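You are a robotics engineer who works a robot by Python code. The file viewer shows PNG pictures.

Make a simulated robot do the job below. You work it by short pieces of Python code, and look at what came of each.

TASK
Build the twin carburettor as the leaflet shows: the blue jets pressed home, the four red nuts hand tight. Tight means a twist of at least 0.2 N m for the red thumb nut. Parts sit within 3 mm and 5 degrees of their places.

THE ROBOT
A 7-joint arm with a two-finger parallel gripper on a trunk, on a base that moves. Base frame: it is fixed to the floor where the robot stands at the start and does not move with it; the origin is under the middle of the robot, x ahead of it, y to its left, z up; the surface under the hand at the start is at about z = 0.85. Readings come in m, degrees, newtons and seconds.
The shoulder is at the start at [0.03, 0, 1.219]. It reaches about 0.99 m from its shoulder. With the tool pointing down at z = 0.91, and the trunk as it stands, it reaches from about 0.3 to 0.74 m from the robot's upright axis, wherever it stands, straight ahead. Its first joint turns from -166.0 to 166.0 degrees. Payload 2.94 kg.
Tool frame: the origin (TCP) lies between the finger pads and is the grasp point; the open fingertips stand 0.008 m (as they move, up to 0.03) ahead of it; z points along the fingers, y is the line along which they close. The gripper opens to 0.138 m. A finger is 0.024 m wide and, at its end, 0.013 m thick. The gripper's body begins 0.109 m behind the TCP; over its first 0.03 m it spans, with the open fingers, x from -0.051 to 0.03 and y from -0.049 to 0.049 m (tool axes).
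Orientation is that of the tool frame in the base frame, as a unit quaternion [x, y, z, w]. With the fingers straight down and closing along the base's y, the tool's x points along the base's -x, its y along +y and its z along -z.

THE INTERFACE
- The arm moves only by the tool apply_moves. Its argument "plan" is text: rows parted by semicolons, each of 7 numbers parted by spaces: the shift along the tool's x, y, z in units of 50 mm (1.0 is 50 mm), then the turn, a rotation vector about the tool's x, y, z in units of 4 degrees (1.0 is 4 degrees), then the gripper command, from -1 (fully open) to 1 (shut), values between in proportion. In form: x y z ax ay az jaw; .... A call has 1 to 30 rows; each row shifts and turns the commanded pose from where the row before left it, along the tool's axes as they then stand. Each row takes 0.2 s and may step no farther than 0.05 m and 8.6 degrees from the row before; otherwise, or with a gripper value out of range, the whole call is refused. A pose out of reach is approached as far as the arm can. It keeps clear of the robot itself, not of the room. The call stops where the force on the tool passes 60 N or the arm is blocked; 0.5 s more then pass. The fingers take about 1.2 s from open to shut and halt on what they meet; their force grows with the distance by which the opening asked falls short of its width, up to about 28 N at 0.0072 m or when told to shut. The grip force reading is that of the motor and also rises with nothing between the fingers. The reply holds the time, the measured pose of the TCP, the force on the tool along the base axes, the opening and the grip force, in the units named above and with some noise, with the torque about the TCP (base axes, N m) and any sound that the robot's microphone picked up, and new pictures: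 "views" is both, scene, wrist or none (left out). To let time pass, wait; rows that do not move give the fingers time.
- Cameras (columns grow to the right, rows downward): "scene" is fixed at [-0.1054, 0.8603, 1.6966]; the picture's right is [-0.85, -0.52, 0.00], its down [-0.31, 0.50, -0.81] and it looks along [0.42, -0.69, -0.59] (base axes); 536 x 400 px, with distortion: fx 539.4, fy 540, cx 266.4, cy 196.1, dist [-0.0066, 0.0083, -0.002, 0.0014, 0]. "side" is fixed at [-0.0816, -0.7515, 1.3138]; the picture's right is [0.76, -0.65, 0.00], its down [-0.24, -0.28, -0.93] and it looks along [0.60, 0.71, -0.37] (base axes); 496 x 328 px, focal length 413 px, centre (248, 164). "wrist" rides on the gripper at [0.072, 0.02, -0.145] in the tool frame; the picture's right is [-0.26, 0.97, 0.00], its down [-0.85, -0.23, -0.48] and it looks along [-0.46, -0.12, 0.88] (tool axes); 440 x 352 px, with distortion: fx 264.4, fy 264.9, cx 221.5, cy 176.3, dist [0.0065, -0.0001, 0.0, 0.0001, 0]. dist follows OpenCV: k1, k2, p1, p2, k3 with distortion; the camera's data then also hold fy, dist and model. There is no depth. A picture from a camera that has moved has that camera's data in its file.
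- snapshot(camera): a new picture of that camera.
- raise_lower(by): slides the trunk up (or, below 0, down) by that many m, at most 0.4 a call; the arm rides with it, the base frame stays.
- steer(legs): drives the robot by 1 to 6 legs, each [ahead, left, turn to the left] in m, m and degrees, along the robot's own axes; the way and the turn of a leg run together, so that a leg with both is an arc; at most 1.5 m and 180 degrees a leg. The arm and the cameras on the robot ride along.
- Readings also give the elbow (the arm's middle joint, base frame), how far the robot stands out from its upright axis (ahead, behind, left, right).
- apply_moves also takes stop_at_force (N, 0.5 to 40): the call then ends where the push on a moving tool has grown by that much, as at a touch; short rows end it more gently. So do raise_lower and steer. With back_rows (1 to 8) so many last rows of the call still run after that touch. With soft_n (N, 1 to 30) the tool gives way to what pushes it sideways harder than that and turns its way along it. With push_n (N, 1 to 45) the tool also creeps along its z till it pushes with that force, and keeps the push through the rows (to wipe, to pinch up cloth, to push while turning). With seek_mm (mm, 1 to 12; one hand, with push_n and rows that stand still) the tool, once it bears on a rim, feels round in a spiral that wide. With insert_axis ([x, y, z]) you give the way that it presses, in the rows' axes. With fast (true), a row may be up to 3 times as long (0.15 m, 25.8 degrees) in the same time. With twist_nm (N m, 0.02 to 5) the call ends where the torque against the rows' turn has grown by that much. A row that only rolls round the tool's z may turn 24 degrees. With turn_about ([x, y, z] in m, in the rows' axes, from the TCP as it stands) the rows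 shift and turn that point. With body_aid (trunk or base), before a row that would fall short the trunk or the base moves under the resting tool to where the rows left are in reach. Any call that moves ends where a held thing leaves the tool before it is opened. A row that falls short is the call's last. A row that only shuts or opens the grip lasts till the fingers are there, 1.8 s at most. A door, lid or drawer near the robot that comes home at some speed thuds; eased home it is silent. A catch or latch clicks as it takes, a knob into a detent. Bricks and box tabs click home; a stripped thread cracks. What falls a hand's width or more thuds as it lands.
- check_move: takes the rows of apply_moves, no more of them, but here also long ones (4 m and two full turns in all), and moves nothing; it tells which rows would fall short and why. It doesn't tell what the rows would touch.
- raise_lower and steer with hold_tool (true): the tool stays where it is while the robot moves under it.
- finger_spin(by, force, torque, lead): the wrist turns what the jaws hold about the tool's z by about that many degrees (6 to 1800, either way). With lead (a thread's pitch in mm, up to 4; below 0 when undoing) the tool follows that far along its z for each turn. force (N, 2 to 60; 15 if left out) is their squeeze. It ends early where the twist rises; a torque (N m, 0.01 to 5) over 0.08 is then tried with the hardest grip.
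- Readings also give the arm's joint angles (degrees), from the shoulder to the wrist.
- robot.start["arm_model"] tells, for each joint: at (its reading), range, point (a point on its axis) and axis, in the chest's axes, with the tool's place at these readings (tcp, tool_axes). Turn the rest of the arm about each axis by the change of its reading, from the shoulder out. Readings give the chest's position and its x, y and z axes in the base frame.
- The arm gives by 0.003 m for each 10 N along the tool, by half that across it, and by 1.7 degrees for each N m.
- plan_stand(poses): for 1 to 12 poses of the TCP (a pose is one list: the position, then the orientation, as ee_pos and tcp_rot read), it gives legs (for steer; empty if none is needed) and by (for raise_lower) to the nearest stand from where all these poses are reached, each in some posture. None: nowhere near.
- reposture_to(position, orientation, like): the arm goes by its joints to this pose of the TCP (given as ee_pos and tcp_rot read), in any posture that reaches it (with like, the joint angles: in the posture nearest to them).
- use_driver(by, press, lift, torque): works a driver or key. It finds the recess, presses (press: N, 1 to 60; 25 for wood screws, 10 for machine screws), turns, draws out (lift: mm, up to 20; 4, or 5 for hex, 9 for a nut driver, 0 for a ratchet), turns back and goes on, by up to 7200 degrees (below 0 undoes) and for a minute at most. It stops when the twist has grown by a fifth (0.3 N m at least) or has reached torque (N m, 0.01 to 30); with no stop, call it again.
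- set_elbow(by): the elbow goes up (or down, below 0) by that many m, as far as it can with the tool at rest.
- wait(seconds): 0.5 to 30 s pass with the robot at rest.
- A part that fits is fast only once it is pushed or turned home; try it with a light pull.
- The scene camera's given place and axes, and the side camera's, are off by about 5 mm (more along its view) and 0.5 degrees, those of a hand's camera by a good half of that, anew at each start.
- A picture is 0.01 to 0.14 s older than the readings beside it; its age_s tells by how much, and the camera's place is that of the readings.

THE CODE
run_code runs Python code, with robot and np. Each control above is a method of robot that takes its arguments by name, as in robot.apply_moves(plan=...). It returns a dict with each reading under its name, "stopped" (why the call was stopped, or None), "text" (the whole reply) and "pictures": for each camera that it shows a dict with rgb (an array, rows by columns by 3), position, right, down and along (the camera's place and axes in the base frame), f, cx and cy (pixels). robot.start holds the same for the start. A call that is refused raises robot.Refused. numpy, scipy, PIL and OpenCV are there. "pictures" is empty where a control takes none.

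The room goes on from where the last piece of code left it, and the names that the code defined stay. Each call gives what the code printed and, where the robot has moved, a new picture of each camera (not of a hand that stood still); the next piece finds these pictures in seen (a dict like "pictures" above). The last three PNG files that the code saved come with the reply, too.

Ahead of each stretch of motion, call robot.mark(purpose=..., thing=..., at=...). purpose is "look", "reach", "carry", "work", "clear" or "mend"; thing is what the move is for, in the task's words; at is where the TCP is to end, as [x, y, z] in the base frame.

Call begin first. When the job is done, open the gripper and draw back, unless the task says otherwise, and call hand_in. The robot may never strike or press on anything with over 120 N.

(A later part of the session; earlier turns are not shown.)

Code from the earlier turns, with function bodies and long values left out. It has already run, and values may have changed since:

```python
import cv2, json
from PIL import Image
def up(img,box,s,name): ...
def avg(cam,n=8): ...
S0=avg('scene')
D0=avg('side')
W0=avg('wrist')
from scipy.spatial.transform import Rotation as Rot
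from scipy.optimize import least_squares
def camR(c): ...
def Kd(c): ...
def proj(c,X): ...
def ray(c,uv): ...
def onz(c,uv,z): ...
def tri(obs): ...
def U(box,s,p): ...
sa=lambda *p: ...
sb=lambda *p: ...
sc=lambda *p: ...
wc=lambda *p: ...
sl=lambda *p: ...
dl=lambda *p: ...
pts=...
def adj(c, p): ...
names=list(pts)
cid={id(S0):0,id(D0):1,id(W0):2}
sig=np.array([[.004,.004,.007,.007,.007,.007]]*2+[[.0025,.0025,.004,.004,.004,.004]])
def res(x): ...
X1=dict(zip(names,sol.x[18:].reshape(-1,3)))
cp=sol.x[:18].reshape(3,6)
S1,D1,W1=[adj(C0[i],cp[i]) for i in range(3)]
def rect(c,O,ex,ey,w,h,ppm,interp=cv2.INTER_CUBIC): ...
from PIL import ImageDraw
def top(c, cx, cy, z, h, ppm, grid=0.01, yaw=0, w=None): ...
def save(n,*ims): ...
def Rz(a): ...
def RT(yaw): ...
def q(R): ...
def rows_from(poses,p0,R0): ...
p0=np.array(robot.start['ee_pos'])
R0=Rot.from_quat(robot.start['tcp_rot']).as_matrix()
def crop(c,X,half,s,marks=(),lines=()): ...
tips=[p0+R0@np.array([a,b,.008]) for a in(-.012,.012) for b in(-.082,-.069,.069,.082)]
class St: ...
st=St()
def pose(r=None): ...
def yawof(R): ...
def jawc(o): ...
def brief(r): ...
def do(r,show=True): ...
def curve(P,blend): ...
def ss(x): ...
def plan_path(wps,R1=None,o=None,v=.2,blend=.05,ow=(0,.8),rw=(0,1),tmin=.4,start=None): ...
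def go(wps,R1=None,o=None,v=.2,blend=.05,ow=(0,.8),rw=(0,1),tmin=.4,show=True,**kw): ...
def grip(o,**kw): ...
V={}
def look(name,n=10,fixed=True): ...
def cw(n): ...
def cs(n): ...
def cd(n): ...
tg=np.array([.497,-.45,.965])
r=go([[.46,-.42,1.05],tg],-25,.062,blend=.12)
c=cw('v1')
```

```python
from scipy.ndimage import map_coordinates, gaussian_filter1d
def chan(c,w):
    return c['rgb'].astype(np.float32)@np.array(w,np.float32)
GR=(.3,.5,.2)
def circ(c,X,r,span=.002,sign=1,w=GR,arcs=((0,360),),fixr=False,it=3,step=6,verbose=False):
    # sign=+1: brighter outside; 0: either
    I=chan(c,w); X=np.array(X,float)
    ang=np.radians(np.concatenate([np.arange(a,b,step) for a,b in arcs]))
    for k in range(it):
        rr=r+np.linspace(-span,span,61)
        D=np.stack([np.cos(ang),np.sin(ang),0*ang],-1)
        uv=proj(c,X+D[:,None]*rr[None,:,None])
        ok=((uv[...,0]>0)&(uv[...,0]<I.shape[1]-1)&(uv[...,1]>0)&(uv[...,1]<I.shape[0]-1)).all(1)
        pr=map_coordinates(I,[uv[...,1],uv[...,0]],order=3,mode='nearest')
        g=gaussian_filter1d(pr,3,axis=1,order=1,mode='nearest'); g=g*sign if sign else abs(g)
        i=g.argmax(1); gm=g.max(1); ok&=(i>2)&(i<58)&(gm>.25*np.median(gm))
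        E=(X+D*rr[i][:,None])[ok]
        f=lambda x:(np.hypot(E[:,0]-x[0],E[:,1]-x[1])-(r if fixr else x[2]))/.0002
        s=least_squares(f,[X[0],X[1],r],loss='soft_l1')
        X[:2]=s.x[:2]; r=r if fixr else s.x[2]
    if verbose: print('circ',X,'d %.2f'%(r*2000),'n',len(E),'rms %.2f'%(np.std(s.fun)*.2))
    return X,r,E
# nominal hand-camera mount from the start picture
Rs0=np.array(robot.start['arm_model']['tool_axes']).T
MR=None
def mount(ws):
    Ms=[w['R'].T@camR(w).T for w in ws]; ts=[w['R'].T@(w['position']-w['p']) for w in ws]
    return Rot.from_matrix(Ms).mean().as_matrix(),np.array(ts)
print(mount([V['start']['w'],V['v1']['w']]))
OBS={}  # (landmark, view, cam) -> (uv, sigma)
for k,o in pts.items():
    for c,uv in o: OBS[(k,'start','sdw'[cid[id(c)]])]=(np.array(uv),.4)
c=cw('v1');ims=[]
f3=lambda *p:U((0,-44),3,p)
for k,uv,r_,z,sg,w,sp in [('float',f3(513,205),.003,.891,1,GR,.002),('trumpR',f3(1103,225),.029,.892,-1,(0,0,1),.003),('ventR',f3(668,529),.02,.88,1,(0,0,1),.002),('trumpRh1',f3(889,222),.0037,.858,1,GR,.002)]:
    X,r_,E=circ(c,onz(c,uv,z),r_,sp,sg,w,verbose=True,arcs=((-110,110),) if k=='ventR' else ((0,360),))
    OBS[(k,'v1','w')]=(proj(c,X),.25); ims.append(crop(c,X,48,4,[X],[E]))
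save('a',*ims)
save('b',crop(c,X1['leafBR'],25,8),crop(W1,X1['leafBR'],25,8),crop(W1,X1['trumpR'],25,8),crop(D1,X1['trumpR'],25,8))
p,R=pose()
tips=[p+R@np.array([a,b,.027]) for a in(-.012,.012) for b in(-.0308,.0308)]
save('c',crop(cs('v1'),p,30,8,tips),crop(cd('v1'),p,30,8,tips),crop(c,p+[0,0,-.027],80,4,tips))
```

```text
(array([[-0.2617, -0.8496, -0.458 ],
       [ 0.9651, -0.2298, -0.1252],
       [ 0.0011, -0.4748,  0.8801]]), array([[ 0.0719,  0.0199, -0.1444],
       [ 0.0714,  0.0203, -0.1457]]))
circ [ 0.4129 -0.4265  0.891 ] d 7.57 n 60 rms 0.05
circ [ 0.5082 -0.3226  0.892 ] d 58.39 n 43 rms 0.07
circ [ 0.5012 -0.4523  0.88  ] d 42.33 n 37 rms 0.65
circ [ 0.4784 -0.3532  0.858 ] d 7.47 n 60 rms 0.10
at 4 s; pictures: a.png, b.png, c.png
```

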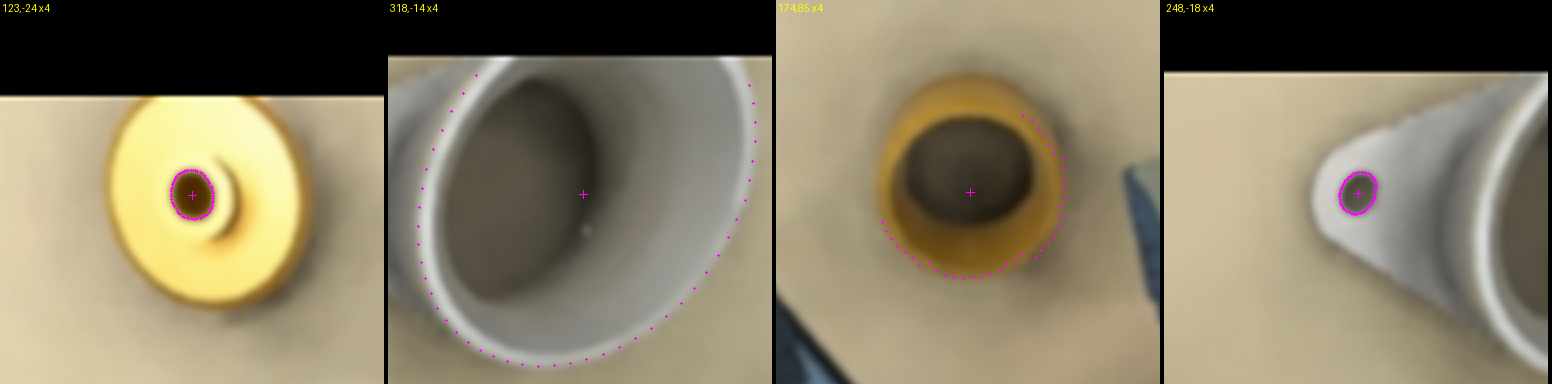

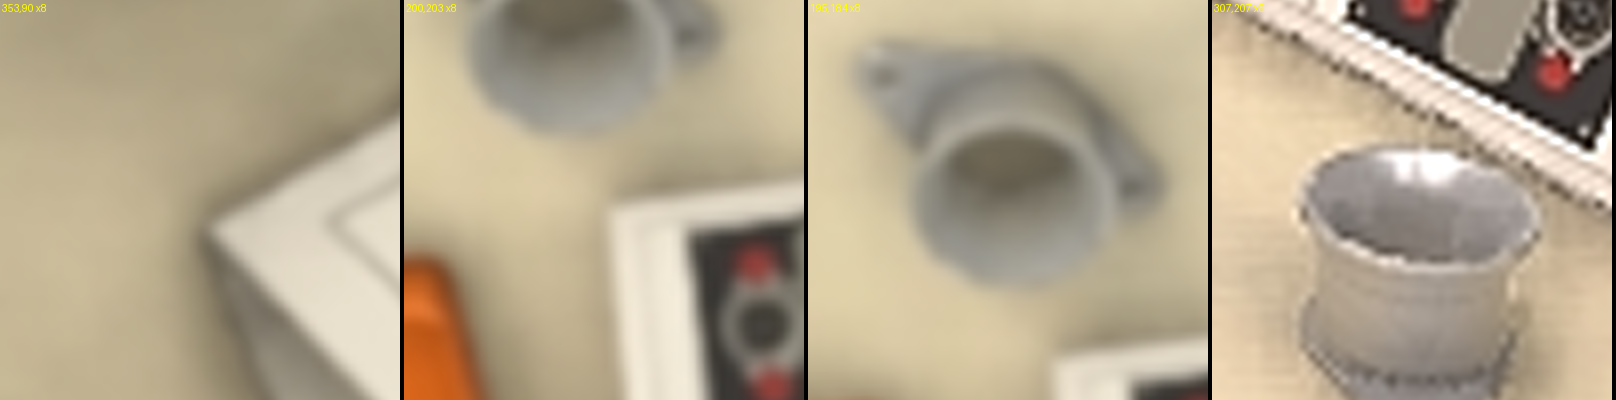

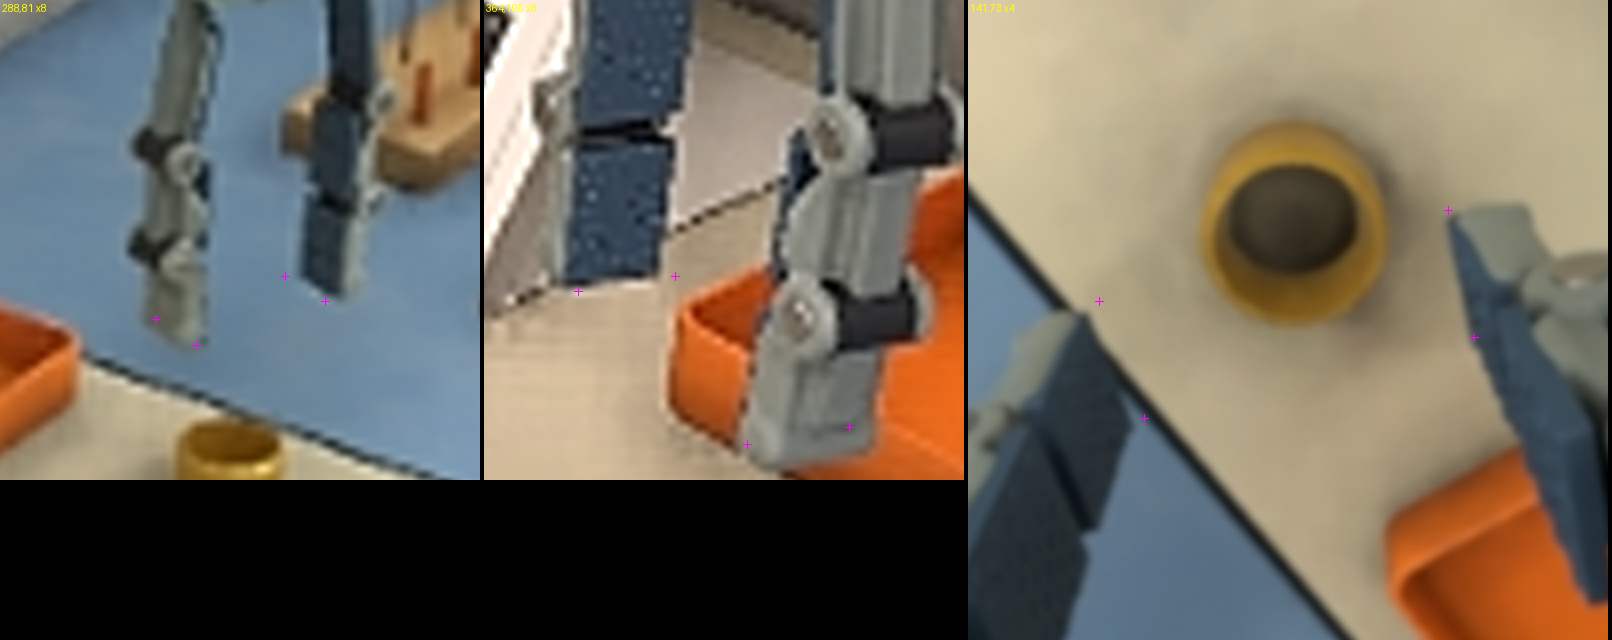

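```python
def cc(org,s,p,panel=0,pw=0): return U(org,s,(p[0]-panel*pw,p[1]))
OBS[('leafBR','v1','w')]=(np.array(cc((353,90),8,(208,230))),.4)
OBS[('leafBR','start','w')]=(np.array(cc((200,203),8,(609,207),1,404)),.4)
OBS[('trumpRh1','start','w')]=(np.array(cc((195,184),8,(882,75),2,404)),.4)
OBS[('trumpR','start','w')]=(np.array(cc((195,184),8,(1016,202),2,404)),.4)
OBS[('trumpRh1','start','d')]=(np.array(sc(877,521)),.5)
OBS[('ventR','v1','w')]=(np.array(cc((141,73),4,(1294.5,237),0,0))-[968/4,0],.5)
LM=dict(X1); EQZ=[('screw_nearR','screw_nearL'),('screw_nearR','screw_farR'),('nut1','nut4'),('nut2','nut3'),('nut1','nut2'),('barrelR','barrelL'),('bowl','pump'),('bowl','barrelL'),('ventL','ventR'),('trumpL','trumpR'),('auxN','auxF'),('blue1','blue2'),('tube1','tube2'),('leafTL','leafTR')]
EXTRA=[]
def BA(verbose=True):
    global cp,LM,VP
    ln=sorted({k[0] for k in OBS}); wv=sorted({k[1] for k in OBS if k[2]=='w'})
    groups={}
    for (l,v,c),(uv,sg) in OBS.items(): groups.setdefault((v,c),[]).append((ln.index(l),uv,sg))
    G={k:(np.array([g[0] for g in v]),np.array([g[1] for g in v]),np.array([g[2] for g in v])) for k,v in groups.items()}
    for l in ln:
        if l not in LM:
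            k=[k for k in OBS if k[0]==l][0]; LM[l]=onz(V[k[1]][k[2]],OBS[k][0],.88)
    vs=np.array([.00015]*3+[.0004]*3)
    def unpack(x): return x[:18].reshape(3,6),x[18:18+6*len(wv)].reshape(-1,6),x[18+6*len(wv):].reshape(-1,3)
    def res(x,split=False):
        P,Q,X=unpack(x);r=[];d={}
        for (v,c),(ii,uv,sg) in G.items():
            pp=P['sdw'.index(c)]+(Q[wv.index(v)] if c=='w' else 0)
            e=proj(adj(V[v][c],pp),X[ii])-uv; d[(v,c)]=(ii,e)
            r.append((e/sg[:,None]).ravel())
        L=dict(zip(ln,X))
        r.append([(L[a][2]-L[b][2])/.0003 for a,b in EQZ if a in L and b in L])
        for f in EXTRA: r.append(np.ravel(f(L,P)))
        r+=[(P/sig).ravel(),(Q/vs).ravel()]
        return d if split else np.concatenate(r)
    s=least_squares(res,np.r_[cp.ravel(),np.zeros(6*len(wv)),np.array([LM[l] for l in ln]).ravel()],loss='soft_l1',f_scale=2,x_scale=.001)
    cp,Q,X=unpack(s.x); LM.update(zip(ln,X)); VP=dict(zip(wv,Q))
    cov=np.linalg.pinv(s.jac.T@s.jac); sd=np.sqrt(np.diag(cov))
    if verbose:
        print('cost',s.cost,'\n',cp*1000,'\n sd wrist',sd[12:18]*1000)
        for k,(ii,e) in res(s.x,True).items():
            print(k,'rms %.2f'%np.sqrt((e**2).mean()),[(ln[i],np.round(x,1).tolist()) for i,x in zip(ii,e) if np.abs(x).max()>.8])
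    return dict(zip(ln,sd[18+6*len(wv):].reshape(-1,3)))
sd=BA()
for k in ['ventR','float','trumpRh1','leafBR','screw_nearR','barrelR','barrelL']: print(k,LM[k],sd[k])
```

```text
cost 22.113183035533446 
 [[ 3.2628 -1.2914 -8.4585  4.8333  8.878   0.9477]
 [ 3.5207  0.6439  1.6239  3.6518  3.5683 -2.6321]
 [-0.9325 -0.2779  1.56   -6.1029 -1.6621  1.5479]] 
 sd wrist [2.1754 1.9859 2.9263 2.2363 2.2134 2.5288]
('start', 's') rms 0.20 []
('start', 'd') rms 0.18 []
('start', 'w') rms 0.21 []
('v1', 'w') rms 0.07 []
ventR [ 0.5001 -0.4534  0.8814] [0.0022 0.002  0.0033]
float [ 0.4126 -0.428   0.8919] [0.002  0.0019 0.0031]
trumpRh1 [ 0.4782 -0.355   0.8575] [0.0022 0.0021 0.0034]
leafBR [ 0.5933 -0.3343  0.8568] [0.0026 0.0023 0.0035]
screw_nearR [ 0.3402 -0.1192  0.8596] [0.0023 0.0024 0.0031]
barrelR [ 0.4083 -0.0893  0.9367] [0.0023 0.0026 0.003 ]
barrelL [0.4192 0.0267 0.9367] [0.0025 0.0028 0.003 ]
at 4 s; pictures: none, as the robot has not moved
```

```python
def gam(c,g=.6):
    c=dict(c);c['rgb']=(255*(c['rgb']/255.)**g).astype(np.uint8);return c
save('a',crop(gam(W0),(100,210),36,10),crop(gam(W0),(352,146),36,10))
w=gam(V['v1']['w'])
save('b',crop(w,(158,178),36,10),crop(w,(280,152),36,10))
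```

```text
at 4 s; pictures: a.png, b.png
```

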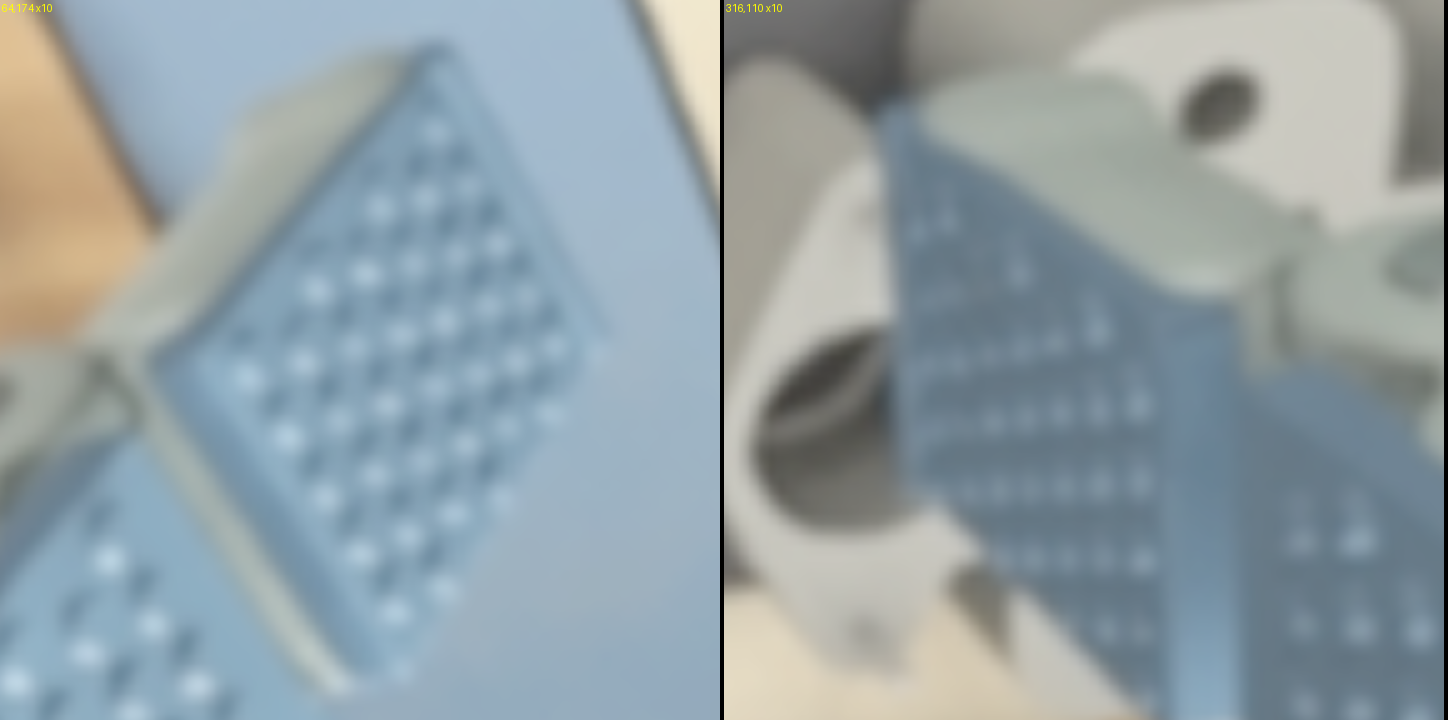

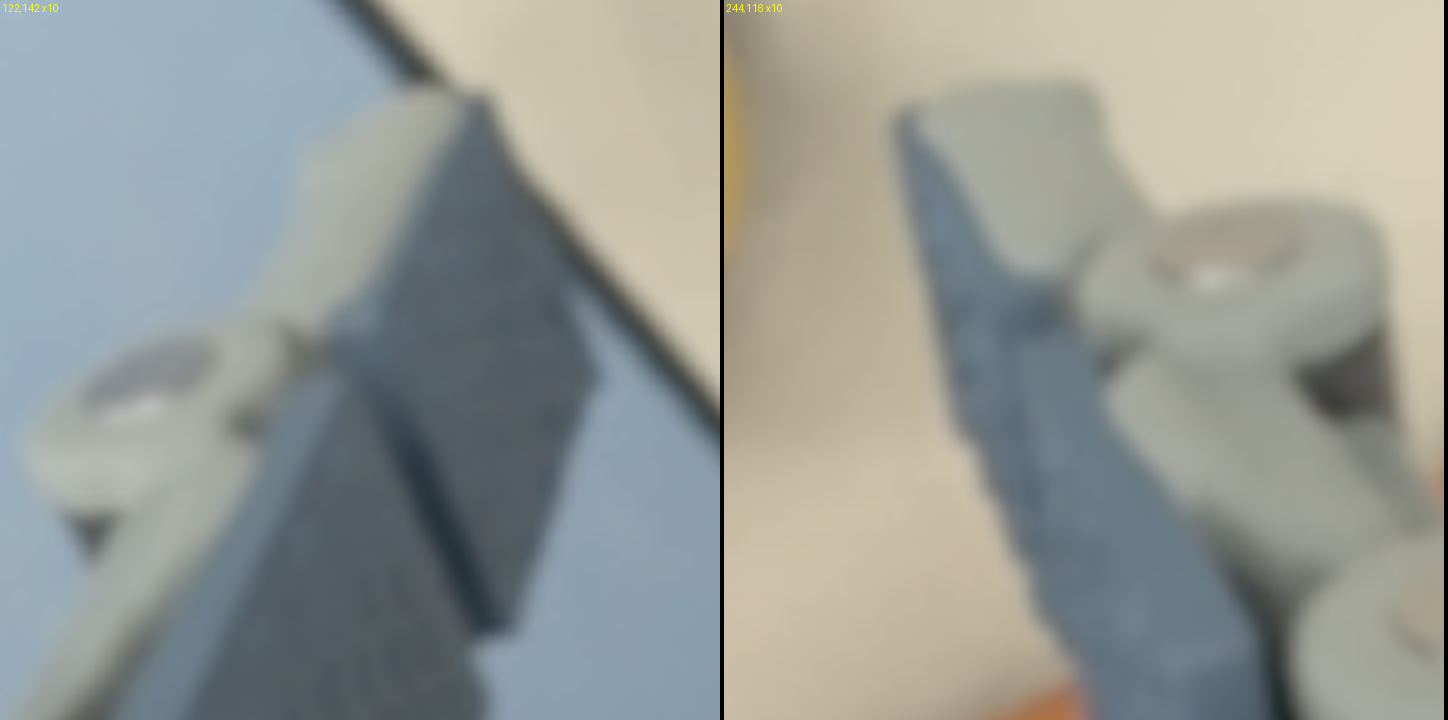

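```python
MR,_=mount([V['start']['w'],V['v1']['w']]); MT=np.array([.072,.02,-.145])
# nominal mount has a level 'right' axis
al=MR[:,2]; rt=np.cross(al,[0,0,-1.]); rt/=np.linalg.norm(rt); rt*=np.sign(rt@MR[:,0]); MR=np.c_[rt,np.cross(al,rt),al]; print(MR)
TC=dict(W0); TC['position']=MT; TC['right'],TC['down'],TC['along']=MR.T
def tcp(w):
    R=camR(w).T@MR.T; return w['position']-R@MT,R
FO=[(.1381,0,(+1,-1),cc((64,174),10,(447,42))),(.1381,0,(-1,-1),cc((64,174),10,(612,335))),(.1381,0,(1,1),cc((316,110),10,(153,107))),(.1381,0,(-1,1),cc((316,110),10,(176,484))),
    (.0618,1,(1,-1),cc((122,142),10,(489,92))),(.0618,1,(-1,-1),cc((122,142),10,(604,376))),(.0618,1,(1,1),cc((244,116),10,(166,115))),(.0618,1,(-1,1),cc((244,116),10,(232,430)))]
LM['_f']=np.array([.011,0,0]);LM['_z']=np.array([.008,.027,.03])
def fing(L,P):
    c=adj(TC,P[2]);w,d,_=L['_f'];r=[]
    for o,i,(a,b),uv in FO: r+=list((proj(c,[a*w,b*(o/2+d),L['_z'][i]])-uv)/.6)
    return r+[(w-.0115)/.001,d/.0007,_/.001,(L['_z'][0]-.008)/.001,(L['_z'][2]-.03)/.001]
EXTRA=[fing]
def BA(verbose=True):
    global cp,LM,VP
    ln=sorted({k[0] for k in OBS}|{k for k in LM if k[0]=='_'}); wv=sorted({k[1] for k in OBS if k[2]=='w'})
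    groups={}
    for (l,v,c),(uv,sg) in OBS.items(): groups.setdefault((v,c),[]).append((ln.index(l),uv,sg))
    G={k:(np.array([g[0] for g in v]),np.array([g[1] for g in v]),np.array([g[2] for g in v])) for k,v in groups.items()}
    for l in ln:
        if l not in LM:
            k=[k for k in OBS if k[0]==l][0]; LM[l]=onz(V[k[1]][k[2]],OBS[k][0],.88)
    vs=np.array([.00015]*3+[.0004]*3)
    def unpack(x): return x[:18].reshape(3,6),x[18:18+6*len(wv)].reshape(-1,6),x[18+6*len(wv):].reshape(-1,3)
    def res(x,split=False):
        P,Q,X=unpack(x);r=[];d={}
        for (v,c),(ii,uv,sg) in G.items():
            pp=P['sdw'.index(c)]+(Q[wv.index(v)] if c=='w' else 0)
            e=proj(adj(V[v][c],pp),X[ii])-uv; d[(v,c)]=(ii,e)
            r.append((e/sg[:,None]).ravel())
        L=dict(zip(ln,X))
        r.append([(L[a][2]-L[b][2])/.0003 for a,b in EQZ if a in L and b in L])
        for f in EXTRA: r.append(np.ravel(f(L,P)))
        r+=[(P/sig).ravel(),(Q/vs).ravel()]
        return d if split else np.concatenate(r)
    s=least_squares(res,np.r_[cp.ravel(),np.zeros(6*len(wv)),np.array([LM[l] for l in ln]).ravel()],loss='soft_l1',f_scale=2,x_scale=.001,max_nfev=25)
    cp,Q,X=unpack(s.x); LM.update(zip(ln,X)); VP=dict(zip(wv,Q))
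    cov=np.linalg.pinv(s.jac.T@s.jac); sd=np.sqrt(np.diag(cov))
    if verbose:
        print('cost',s.cost,'\n',cp*1000,'\n sd wrist',sd[12:18]*1000)
        for k,(ii,e) in res(s.x,True).items():
            print(k,'rms %.2f'%np.sqrt((e**2).mean()),np.round(VP[k[1]]*1000,2) if k[2]=='w' else '',[(ln[i],np.round(x,1).tolist()) for i,x in zip(ii,e) if np.abs(x).max()>.8])
    return dict(zip(ln,sd[18+6*len(wv):].reshape(-1,3)))
sd=BA()
print(np.round(fing(LM,cp),1))
for k in ['_f','_z','ventR','float','trumpRh1','leafBR','screw_nearR','barrelR','barrelL']: print(k,LM[k],sd[k])
print(tcp(V['v1']['w'])[0],pose()[0],yawof(tcp(V['v1']['w'])[1]))
```

```text
[[-0.2637 -0.849  -0.458 ]
 [ 0.9646 -0.2321 -0.1252]
 [-0.     -0.4748  0.8801]]
cost 25.702400993344792 
 [[  2.671    0.2769 -10.5982   2.8251   7.4847   0.1223]
 [  2.8194   2.1794   3.6022   2.3688   3.754   -1.7868]
 [  1.7518  -2.585    4.9885  -7.5873  -1.7292   1.4163]] 
 sd wrist [0.3386 0.6013 1.3254 1.8842 1.5944 1.8242]
Traceback (most recent call last):
  File "code13", line 46, in <module>
    sd=BA()
  File "code13", line 44, in BA
    print(k,'rms %.2f'%np.sqrt((e**2).mean()),np.round(VP[k[1]]*1000,2) if k[2]=='w' else '',[(ln[i],np.round(x,1).tolist()) for i,x in zip(ii,e) if np.abs(x).max()>.8])
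                                                                           ~^^^
IndexError: tuple index out of range
at 4 s; pictures: none, as the robot has not moved
```

```python
def BA(verbose=True):
    global cp,LM,VP
    ln=sorted({k[0] for k in OBS}|{k for k in LM if k[0]=='_'}); wv=sorted({k[1] for k in OBS if k[2]=='w'})
    groups={}
    for (l,v,c),(uv,sg) in OBS.items(): groups.setdefault((v,c),[]).append((ln.index(l),uv,sg))
    G={k:(np.array([g[0] for g in v]),np.array([g[1] for g in v]),np.array([g[2] for g in v])) for k,v in groups.items()}
    for l in ln:
        if l not in LM:
            k=[k for k in OBS if k[0]==l][0]; LM[l]=onz(V[k[1]][k[2]],OBS[k][0],.88)
    vs=np.array([.00015]*3+[.0004]*3)
    def unpack(x): return x[:18].reshape(3,6),x[18:18+6*len(wv)].reshape(-1,6),x[18+6*len(wv):].reshape(-1,3)
    def res(x,split=False):
        P,Q,X=unpack(x);r=[];d={}
        for (v,c),(ii,uv,sg) in G.items():
            pp=P['sdw'.index(c)]+(Q[wv.index(v)] if c=='w' else 0)
            e=proj(adj(V[v][c],pp),X[ii])-uv; d[(v,c)]=(ii,e)
            r.append((e/sg[:,None]).ravel())
        L=dict(zip(ln,X))
        r.append([(L[a][2]-L[b][2])/.0003 for a,b in EQZ if a in L and b in L])
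        for f in EXTRA: r.append(np.ravel(f(L,P)))
        r+=[(P/sig).ravel(),(Q/vs).ravel()]
        return d if split else np.concatenate(r)
    s=least_squares(res,np.r_[cp.ravel(),np.zeros(6*len(wv)),np.array([LM[l] for l in ln]).ravel()],loss='soft_l1',f_scale=2,x_scale=.001,max_nfev=25)
    cp,Q,X=unpack(s.x); LM.update(zip(ln,X)); VP=dict(zip(wv,Q))
    cov=np.linalg.pinv(s.jac.T@s.jac); sd=np.sqrt(np.diag(cov))
    if verbose:
        print('cost',s.cost,'\n',cp*1000,'\n sd wrist',sd[12:18]*1000)
        for k,(ii,e) in res(s.x,True).items():
            print(k,'rms %.2f'%np.sqrt((e**2).mean()),np.round(VP[k[0]]*1000,2) if k[1]=='w' else '',[(ln[i],np.round(x,1).tolist()) for i,x in zip(ii,e) if np.abs(x).max()>.8])
    return dict(zip(ln,sd[18+6*len(wv):].reshape(-1,3)))
sd=BA()
print(np.round(fing(LM,cp),1))
for k in ['_f','_z','ventR','float','trumpRh1','leafBR','screw_nearR','barrelR','barrelL']: print(k,LM[k],sd[k])
print(tcp(V['v1']['w'])[0],pose()[0],yawof(tcp(V['v1']['w'])[1]))
```

```text
cost 25.702400993344614 
 [[  2.671    0.2769 -10.5982   2.8251   7.4847   0.1223]
 [  2.8194   2.1794   3.6022   2.3688   3.754   -1.7868]
 [  1.7518  -2.585    4.9885  -7.5873  -1.7292   1.4163]] 
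 sd wrist [0.3386 0.6013 1.3254 1.8842 1.5944 1.8242]
('start', 's') rms 0.20  []
('start', 'd') rms 0.18  []
('start', 'w') rms 0.22 [-0.01  0.03 -0.   -0.1   0.01 -0.02] []
('v1', 'w') rms 0.08 [-0.   -0.03  0.    0.03 -0.04  0.03] []
[ 0.4 -0.2 -0.   0.1 -0.4  1.   0.6 -0.8 -0.2 -0.6 -0.   0.5 -0.2 -0.2  0.   0.2  0.3  0.4  0.  -0.5  0. ]
_f [0.0118 0.0003 0.    ] [0.0002 0.0004 0.001 ]
_z [0.0075 0.0276 0.03  ] [0.001  0.0012 0.001 ]
ventR [ 0.5019 -0.4514  0.8768] [0.0007 0.0006 0.0019]
float [ 0.4142 -0.4259  0.8874] [0.0005 0.0005 0.0017]
trumpRh1 [ 0.48   -0.3528  0.8528] [0.0006 0.0006 0.0021]
leafBR [ 0.5954 -0.3321  0.852 ] [0.0012 0.0008 0.0021]
screw_nearR [ 0.3413 -0.1167  0.8554] [0.001  0.0011 0.0018]
barrelR [ 0.4095 -0.0868  0.9327] [0.0012 0.0014 0.0017]
barrelL [0.4204 0.0293 0.9327] [0.0013 0.0016 0.0017]
[ 0.4968 -0.45    0.9657] [ 0.4965 -0.4497  0.965 ] -24.604332141726342
at 4 s; pictures: none, as the robot has not moved
```

```python
PH=[]
def do(r,show=True):
    w=robot.snapshot(camera='wrist')['pictures']['wrist']
    r=dict(r); r['cp'],r['cR']=tcp(w); PH.append((np.array(r['ee_pos']),r['cp']))
    st.r=r; st.log.append({k:v for k,v in r.items() if k!='pictures'})
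    if show: brief(r)
    return r
def pose(r=None):
    r=r or st.r
    if 'cp' in r: return r['cp'].copy(),r['cR'].copy()
    return np.array(r['ee_pos'],float),Rot.from_quat(r['tcp_rot']).as_matrix()
def brief(r):
    p,R=pose(r)
    tl=np.degrees([R[0,2],R[1,2]])
    print('t%.1f p'%r['time_s'],p,'(ee%s)'%np.round((r['ee_pos']-p)*1000,1),'yaw %.2f'%yawof(R),'lean',np.round(tl,2),'F',r['force'],'T',r['torque'],'open',r['opening'],'ff',r['finger_force'],'| stopped:',r['stopped'])
    known=('time_s','ee_pos','tcp_rot','force:','torque:','opening','finger_force','joint angles','elbow','trunk travel','robot x','stands out','chest','joints allow')
    for l in r['text'].split('\n'):
        if not l.startswith(known): print('   >',l)
do(st.r)
tg=np.array([*LM['ventR'][:2],.8955])
go([[tg[0],tg[1],.935],tg],-25,v=.1,blend=.02)
grip(.036)
look('v2');c=cw('v2');p,R=pose()
save('a',crop(c,p+[0,0,-.03],80,5),crop(cd('v2'),p+[0,0,-.02],40,10))
```

```text
t3.6 p [ 0.4968 -0.45    0.9657] (ee[-0.3  0.3 -0.7]) yaw -24.60 lean [-0.22  0.03] F [0.9, -0.4, -0.5] T [-0.01, -0.03, 0.02] open 0.0616 ff 0.1 | stopped: None
t5.0 p [ 0.5036 -0.4525  0.8936] (ee[-0.2  1.4  0.9]) yaw -25.04 lean [ 0.52 -0.05] F [-0.1, -0.4, -0.3] T [0.02, -0.01, -0.01] open 0.0616 ff 0.0 | stopped: None
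t6.1 p [ 0.5034 -0.4524  0.8938] (ee[-0.1  1.4  0.9]) yaw -25.05 lean [ 0.54 -0.06] F [0.3, 0.4, 0.5] T [0.01, 0.0, 0.01] open 0.0424 ff 21.1 | stopped: None
   > mean force: [0.25, -0.17, -0.02]
at 6 s; pictures: scene, wrist, side, a.png
```

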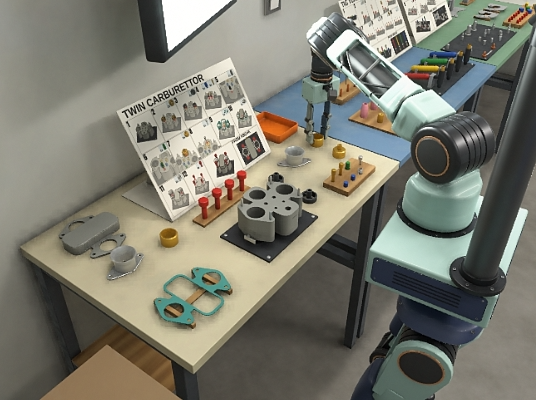

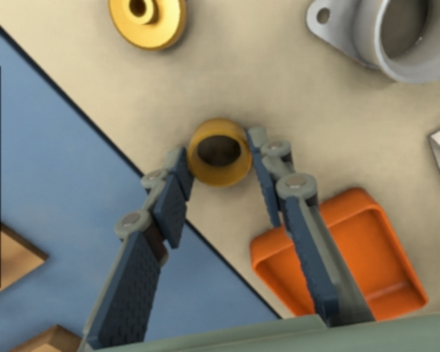

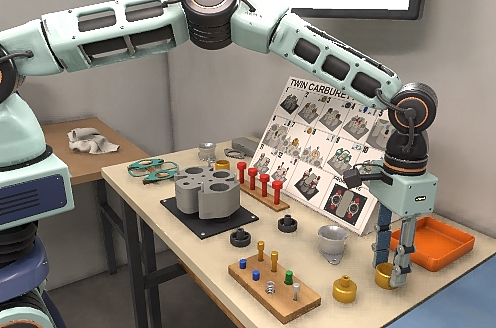

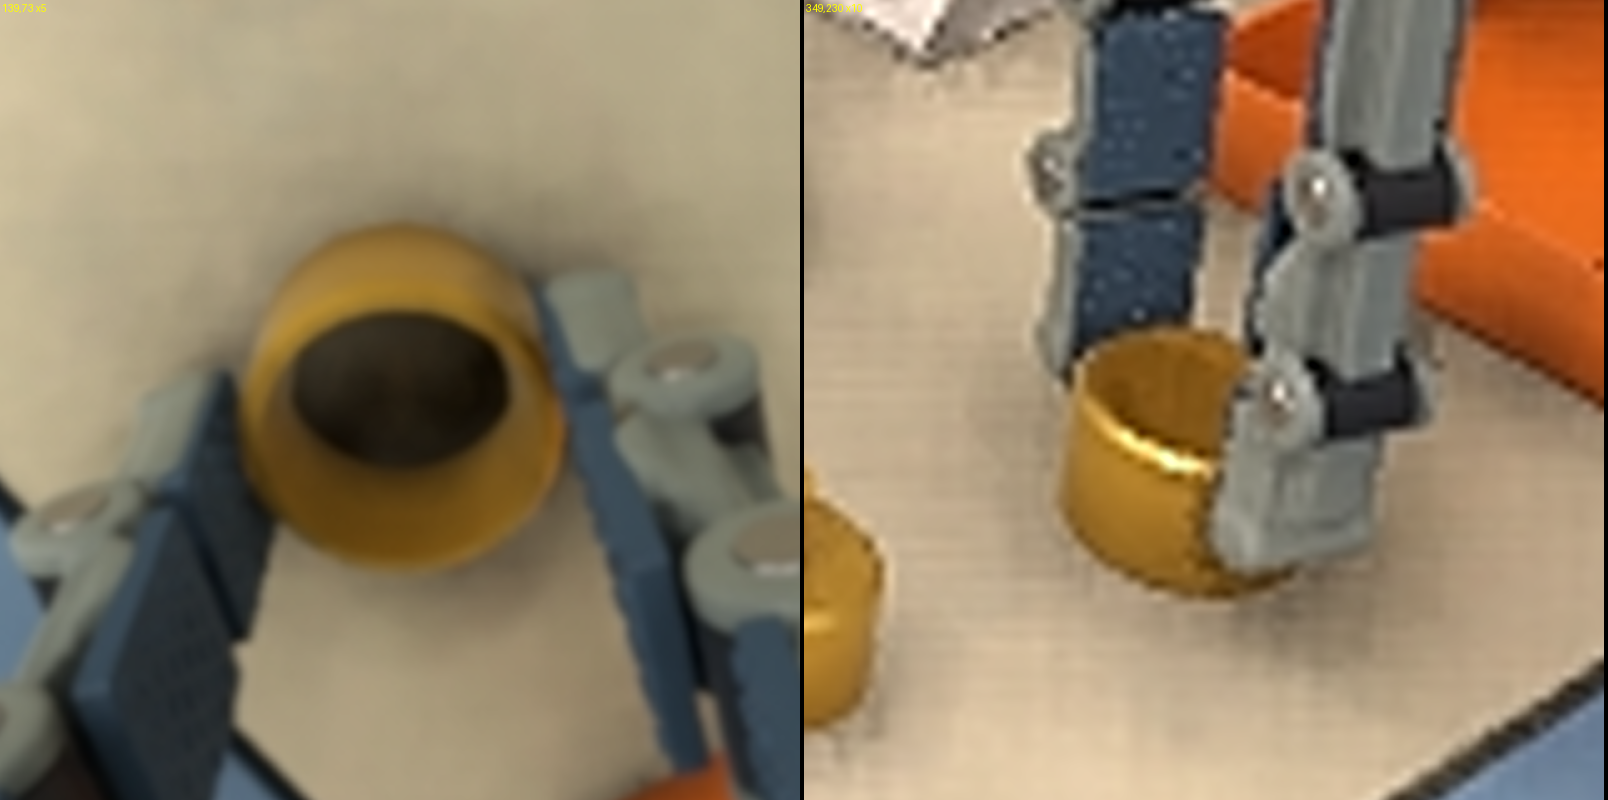

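```python
for l in st.log: print(l['time_s'],l['ee_pos'],l['tcp_rot'],l['cp'],np.round(Rot.from_matrix(l['cR']).as_quat(),4),l['joint angles'],l['chest position'])
AM=robot.start['arm_model']
def fk(qd,chest=None,pts_=False):
    chest=np.array(chest if chest is not None else st.r['chest position'])
    R=np.eye(3);t=np.zeros(3);P=[]
    for a0,qq,pt,ax in zip(AM['at'],qd,AM['point'],AM['axis']):
        ax=np.array(ax)/np.linalg.norm(ax);pt=np.array(pt)
        P.append(R@pt+t+chest)
        Ri=Rot.from_rotvec(ax*np.radians(qq-a0)).as_matrix()
        t=R@(pt-Ri@pt)+t;R=R@Ri
    out=(R@np.array(AM['tcp'])+t+chest,R@np.array(AM['tool_axes']).T)
    return out+(np.array(P),) if pts_ else out
for l in st.log:
    a,b=fk(l['joint angles'],l['chest position']);print(a,np.degrees(b[:2,2]),yawof(b))
c=cw('v2');ims=[]
for k,r_,sg,w,sp in [('float',.0037,1,GR,.002),('trumpRh1',.0037,1,GR,.002),('trumpR',.029,-1,(0,0,1),.003)]:
    X,r_,E=circ(c,LM[k],r_,sp,sg,w,verbose=True);print(k,(X-LM[k])*1000)
    ims.append(crop(c,X,48,4,[LM[k]],[E])); OBS[(k,'v2','w')]=(proj(c,X),.25 if k!='trumpR' else .6)
save('a',*ims)
```

```text
Traceback (most recent call last):
  File "code16", line 2, in <module>
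    for l in st.log: print(l['time_s'],l['ee_pos'],l['tcp_rot'],l['cp'],np.round(Rot.from_matrix(l['cR']).as_quat(),4),l['joint angles'],l['chest position'])
                                                                ~^^^^^^
KeyError: 'cp'
at 6 s; pictures: none, as the robot has not moved
```

```python
st.log=st.log[1:]
for l in st.log: print(l['time_s'],l['ee_pos'],l['tcp_rot'],l['cp'],np.round(Rot.from_matrix(l['cR']).as_quat(),4),l['joint angles'],l['chest position'])
AM=robot.start['arm_model']
def fk(qd,chest=None,pts_=False):
    chest=np.array(chest if chest is not None else st.r['chest position'])
    R=np.eye(3);t=np.zeros(3);P=[]
    for a0,qq,pt,ax in zip(AM['at'],qd,AM['point'],AM['axis']):
        ax=np.array(ax)/np.linalg.norm(ax);pt=np.array(pt)
        P.append(R@pt+t+chest)
        Ri=Rot.from_rotvec(ax*np.radians(qq-a0)).as_matrix()
        t=R@(pt-Ri@pt)+t;R=R@Ri
    out=(R@np.array(AM['tcp'])+t+chest,R@np.array(AM['tool_axes']).T)
    return out+(np.array(P),) if pts_ else out
for l in st.log:
    a,b=fk(l['joint angles'],l['chest position']);print(a,np.degrees(b[:2,2]),yawof(b))
c=cw('v2');ims=[]
for k,r_,sg,w,sp in [('float',.0037,1,GR,.002),('trumpRh1',.0037,1,GR,.002),('trumpR',.029,-1,(0,0,1),.003)]:
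    X,r_,E=circ(c,LM[k],r_,sp,sg,w,verbose=True);print(k,(X-LM[k])*1000)
    ims.append(crop(c,X,48,4,[LM[k]],[E])); OBS[(k,'v2','w')]=(proj(c,X),.25 if k!='trumpR' else .6)
save('a',*ims)
```

```text
3.6 [0.4965, -0.4497, 0.965] [0.213, 0.977, 0.001, -0.001] [ 0.4968 -0.45    0.9657] [ 0.2131  0.977  -0.0002 -0.0019] [22.9, 66.9, -46.5, 59.9, 45.2, 69.6, -40.2] [-0.0006, 0.0003, 1.2188]
5.0 [0.5034, -0.4511, 0.8945] [0.218, 0.976, 0.0, 0.003] [ 0.5036 -0.4525  0.8936] [0.2168 0.9762 0.0005 0.0045] [23.9, 73.6, -45.0, 58.0, 48.9, 64.6, -40.4] [0.0005, -0.0006, 1.2162]
6.1 [0.5033, -0.451, 0.8947] [0.218, 0.976, 0.0, 0.003] [ 0.5034 -0.4524  0.8938] [0.2169 0.9762 0.0005 0.0047] [23.9, 73.6, -44.9, 58.1, 48.9, 64.6, -40.4] [0.0004, -0.0005, 1.2163]
[ 0.4963 -0.4492  0.966 ] [-0.2676  0.0403] -24.708854782559253
[ 0.5036 -0.4518  0.8941] [ 0.3693 -0.0608] -25.163003890073522
[ 0.5032 -0.4509  0.8935] [0.3515 0.0735] -25.203192267124454
circ [ 0.4153 -0.426   0.8874] d 7.73 n 38 rms 0.04
float [ 1.1528 -0.1092  0.    ]
circ [ 0.4807 -0.353   0.8528] d 7.82 n 60 rms 0.18
trumpRh1 [ 0.7282 -0.2033  0.    ]
circ [ 0.51   -0.3229  0.8887] d 57.41 n 22 rms 0.12
trumpR [ 0.6511 -0.4778  0.    ]
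at 6 s; pictures: a.png
```

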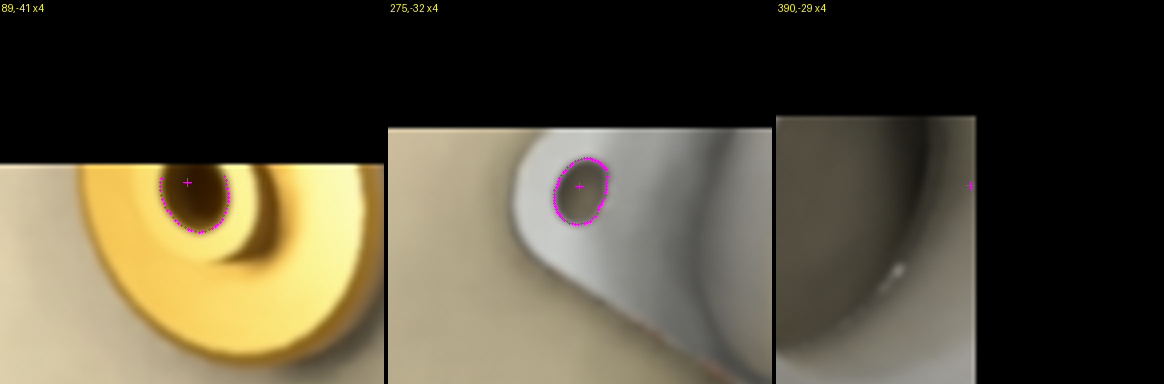

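```python
del OBS[('trumpR','v2','w')]
sd=BA()
BYAW=-5.36
def body(x,y,z=0):
    return np.array([*BCEN[:2],BCEN[2]])+Rz(BYAW)@np.array([x,y,z])
BCEN=(LM['barrelL']+LM['barrelR'])/2;print(BCEN)
p,R=pose();b=body(0,-.058)
robot.mark(purpose='carry',thing='brass venturi into the right barrel',at=[b[0],b[1],b[2]+.031])
go([[p[0],p[1],.985],[b[0]+.005,b[1]-.09,1.008],[b[0],b[1],.998]],BYAW,blend=.07)
look('v3');c=cw('v3');p,R=pose()
save('a',crop(c,(220,176),220,3,[body(0,-.058),body(0,.058),body(.04,0),body(-.051,0)]))
save('b',crop(cs('v3'),b,45,8),crop(cd('v3'),b,45,8))
```

```text
cost 31.197814002151674 
 [[  1.7056   0.3618 -12.815    2.8292   7.452    1.0329]
 [  2.5054   2.5103   3.0998   3.0714   4.4867  -1.8087]
 [  1.5655  -2.7278   4.6412  -8.8659  -0.7306   2.4751]] 
 sd wrist [0.3008 0.5863 1.3361 1.5702 1.3737 1.7816]
('start', 's') rms 0.19  []
('start', 'd') rms 0.19  []
('start', 'w') rms 0.22 [-0.01 -0.    0.    0.03 -0.03 -0.03] []
('v1', 'w') rms 0.15 [ 0.11  0.17  0.13 -0.32  0.12  0.08] []
('v2', 'w') rms 0.11 [-0.1  -0.16 -0.13  0.2  -0.11 -0.01] []
[ 0.4157 -0.0282  0.9326]
t9.9 p [ 0.4119 -0.0844  0.9981] (ee[-0.4 -0.1  1.5]) yaw -5.57 lean [-0.53  0.17] F [0.5, -0.2, -0.8] T [0.0, 0.02, 0.0] open 0.0424 ff 21.8 | stopped: None
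at 10 s; pictures: scene, wrist, side, a.png, b.png
```

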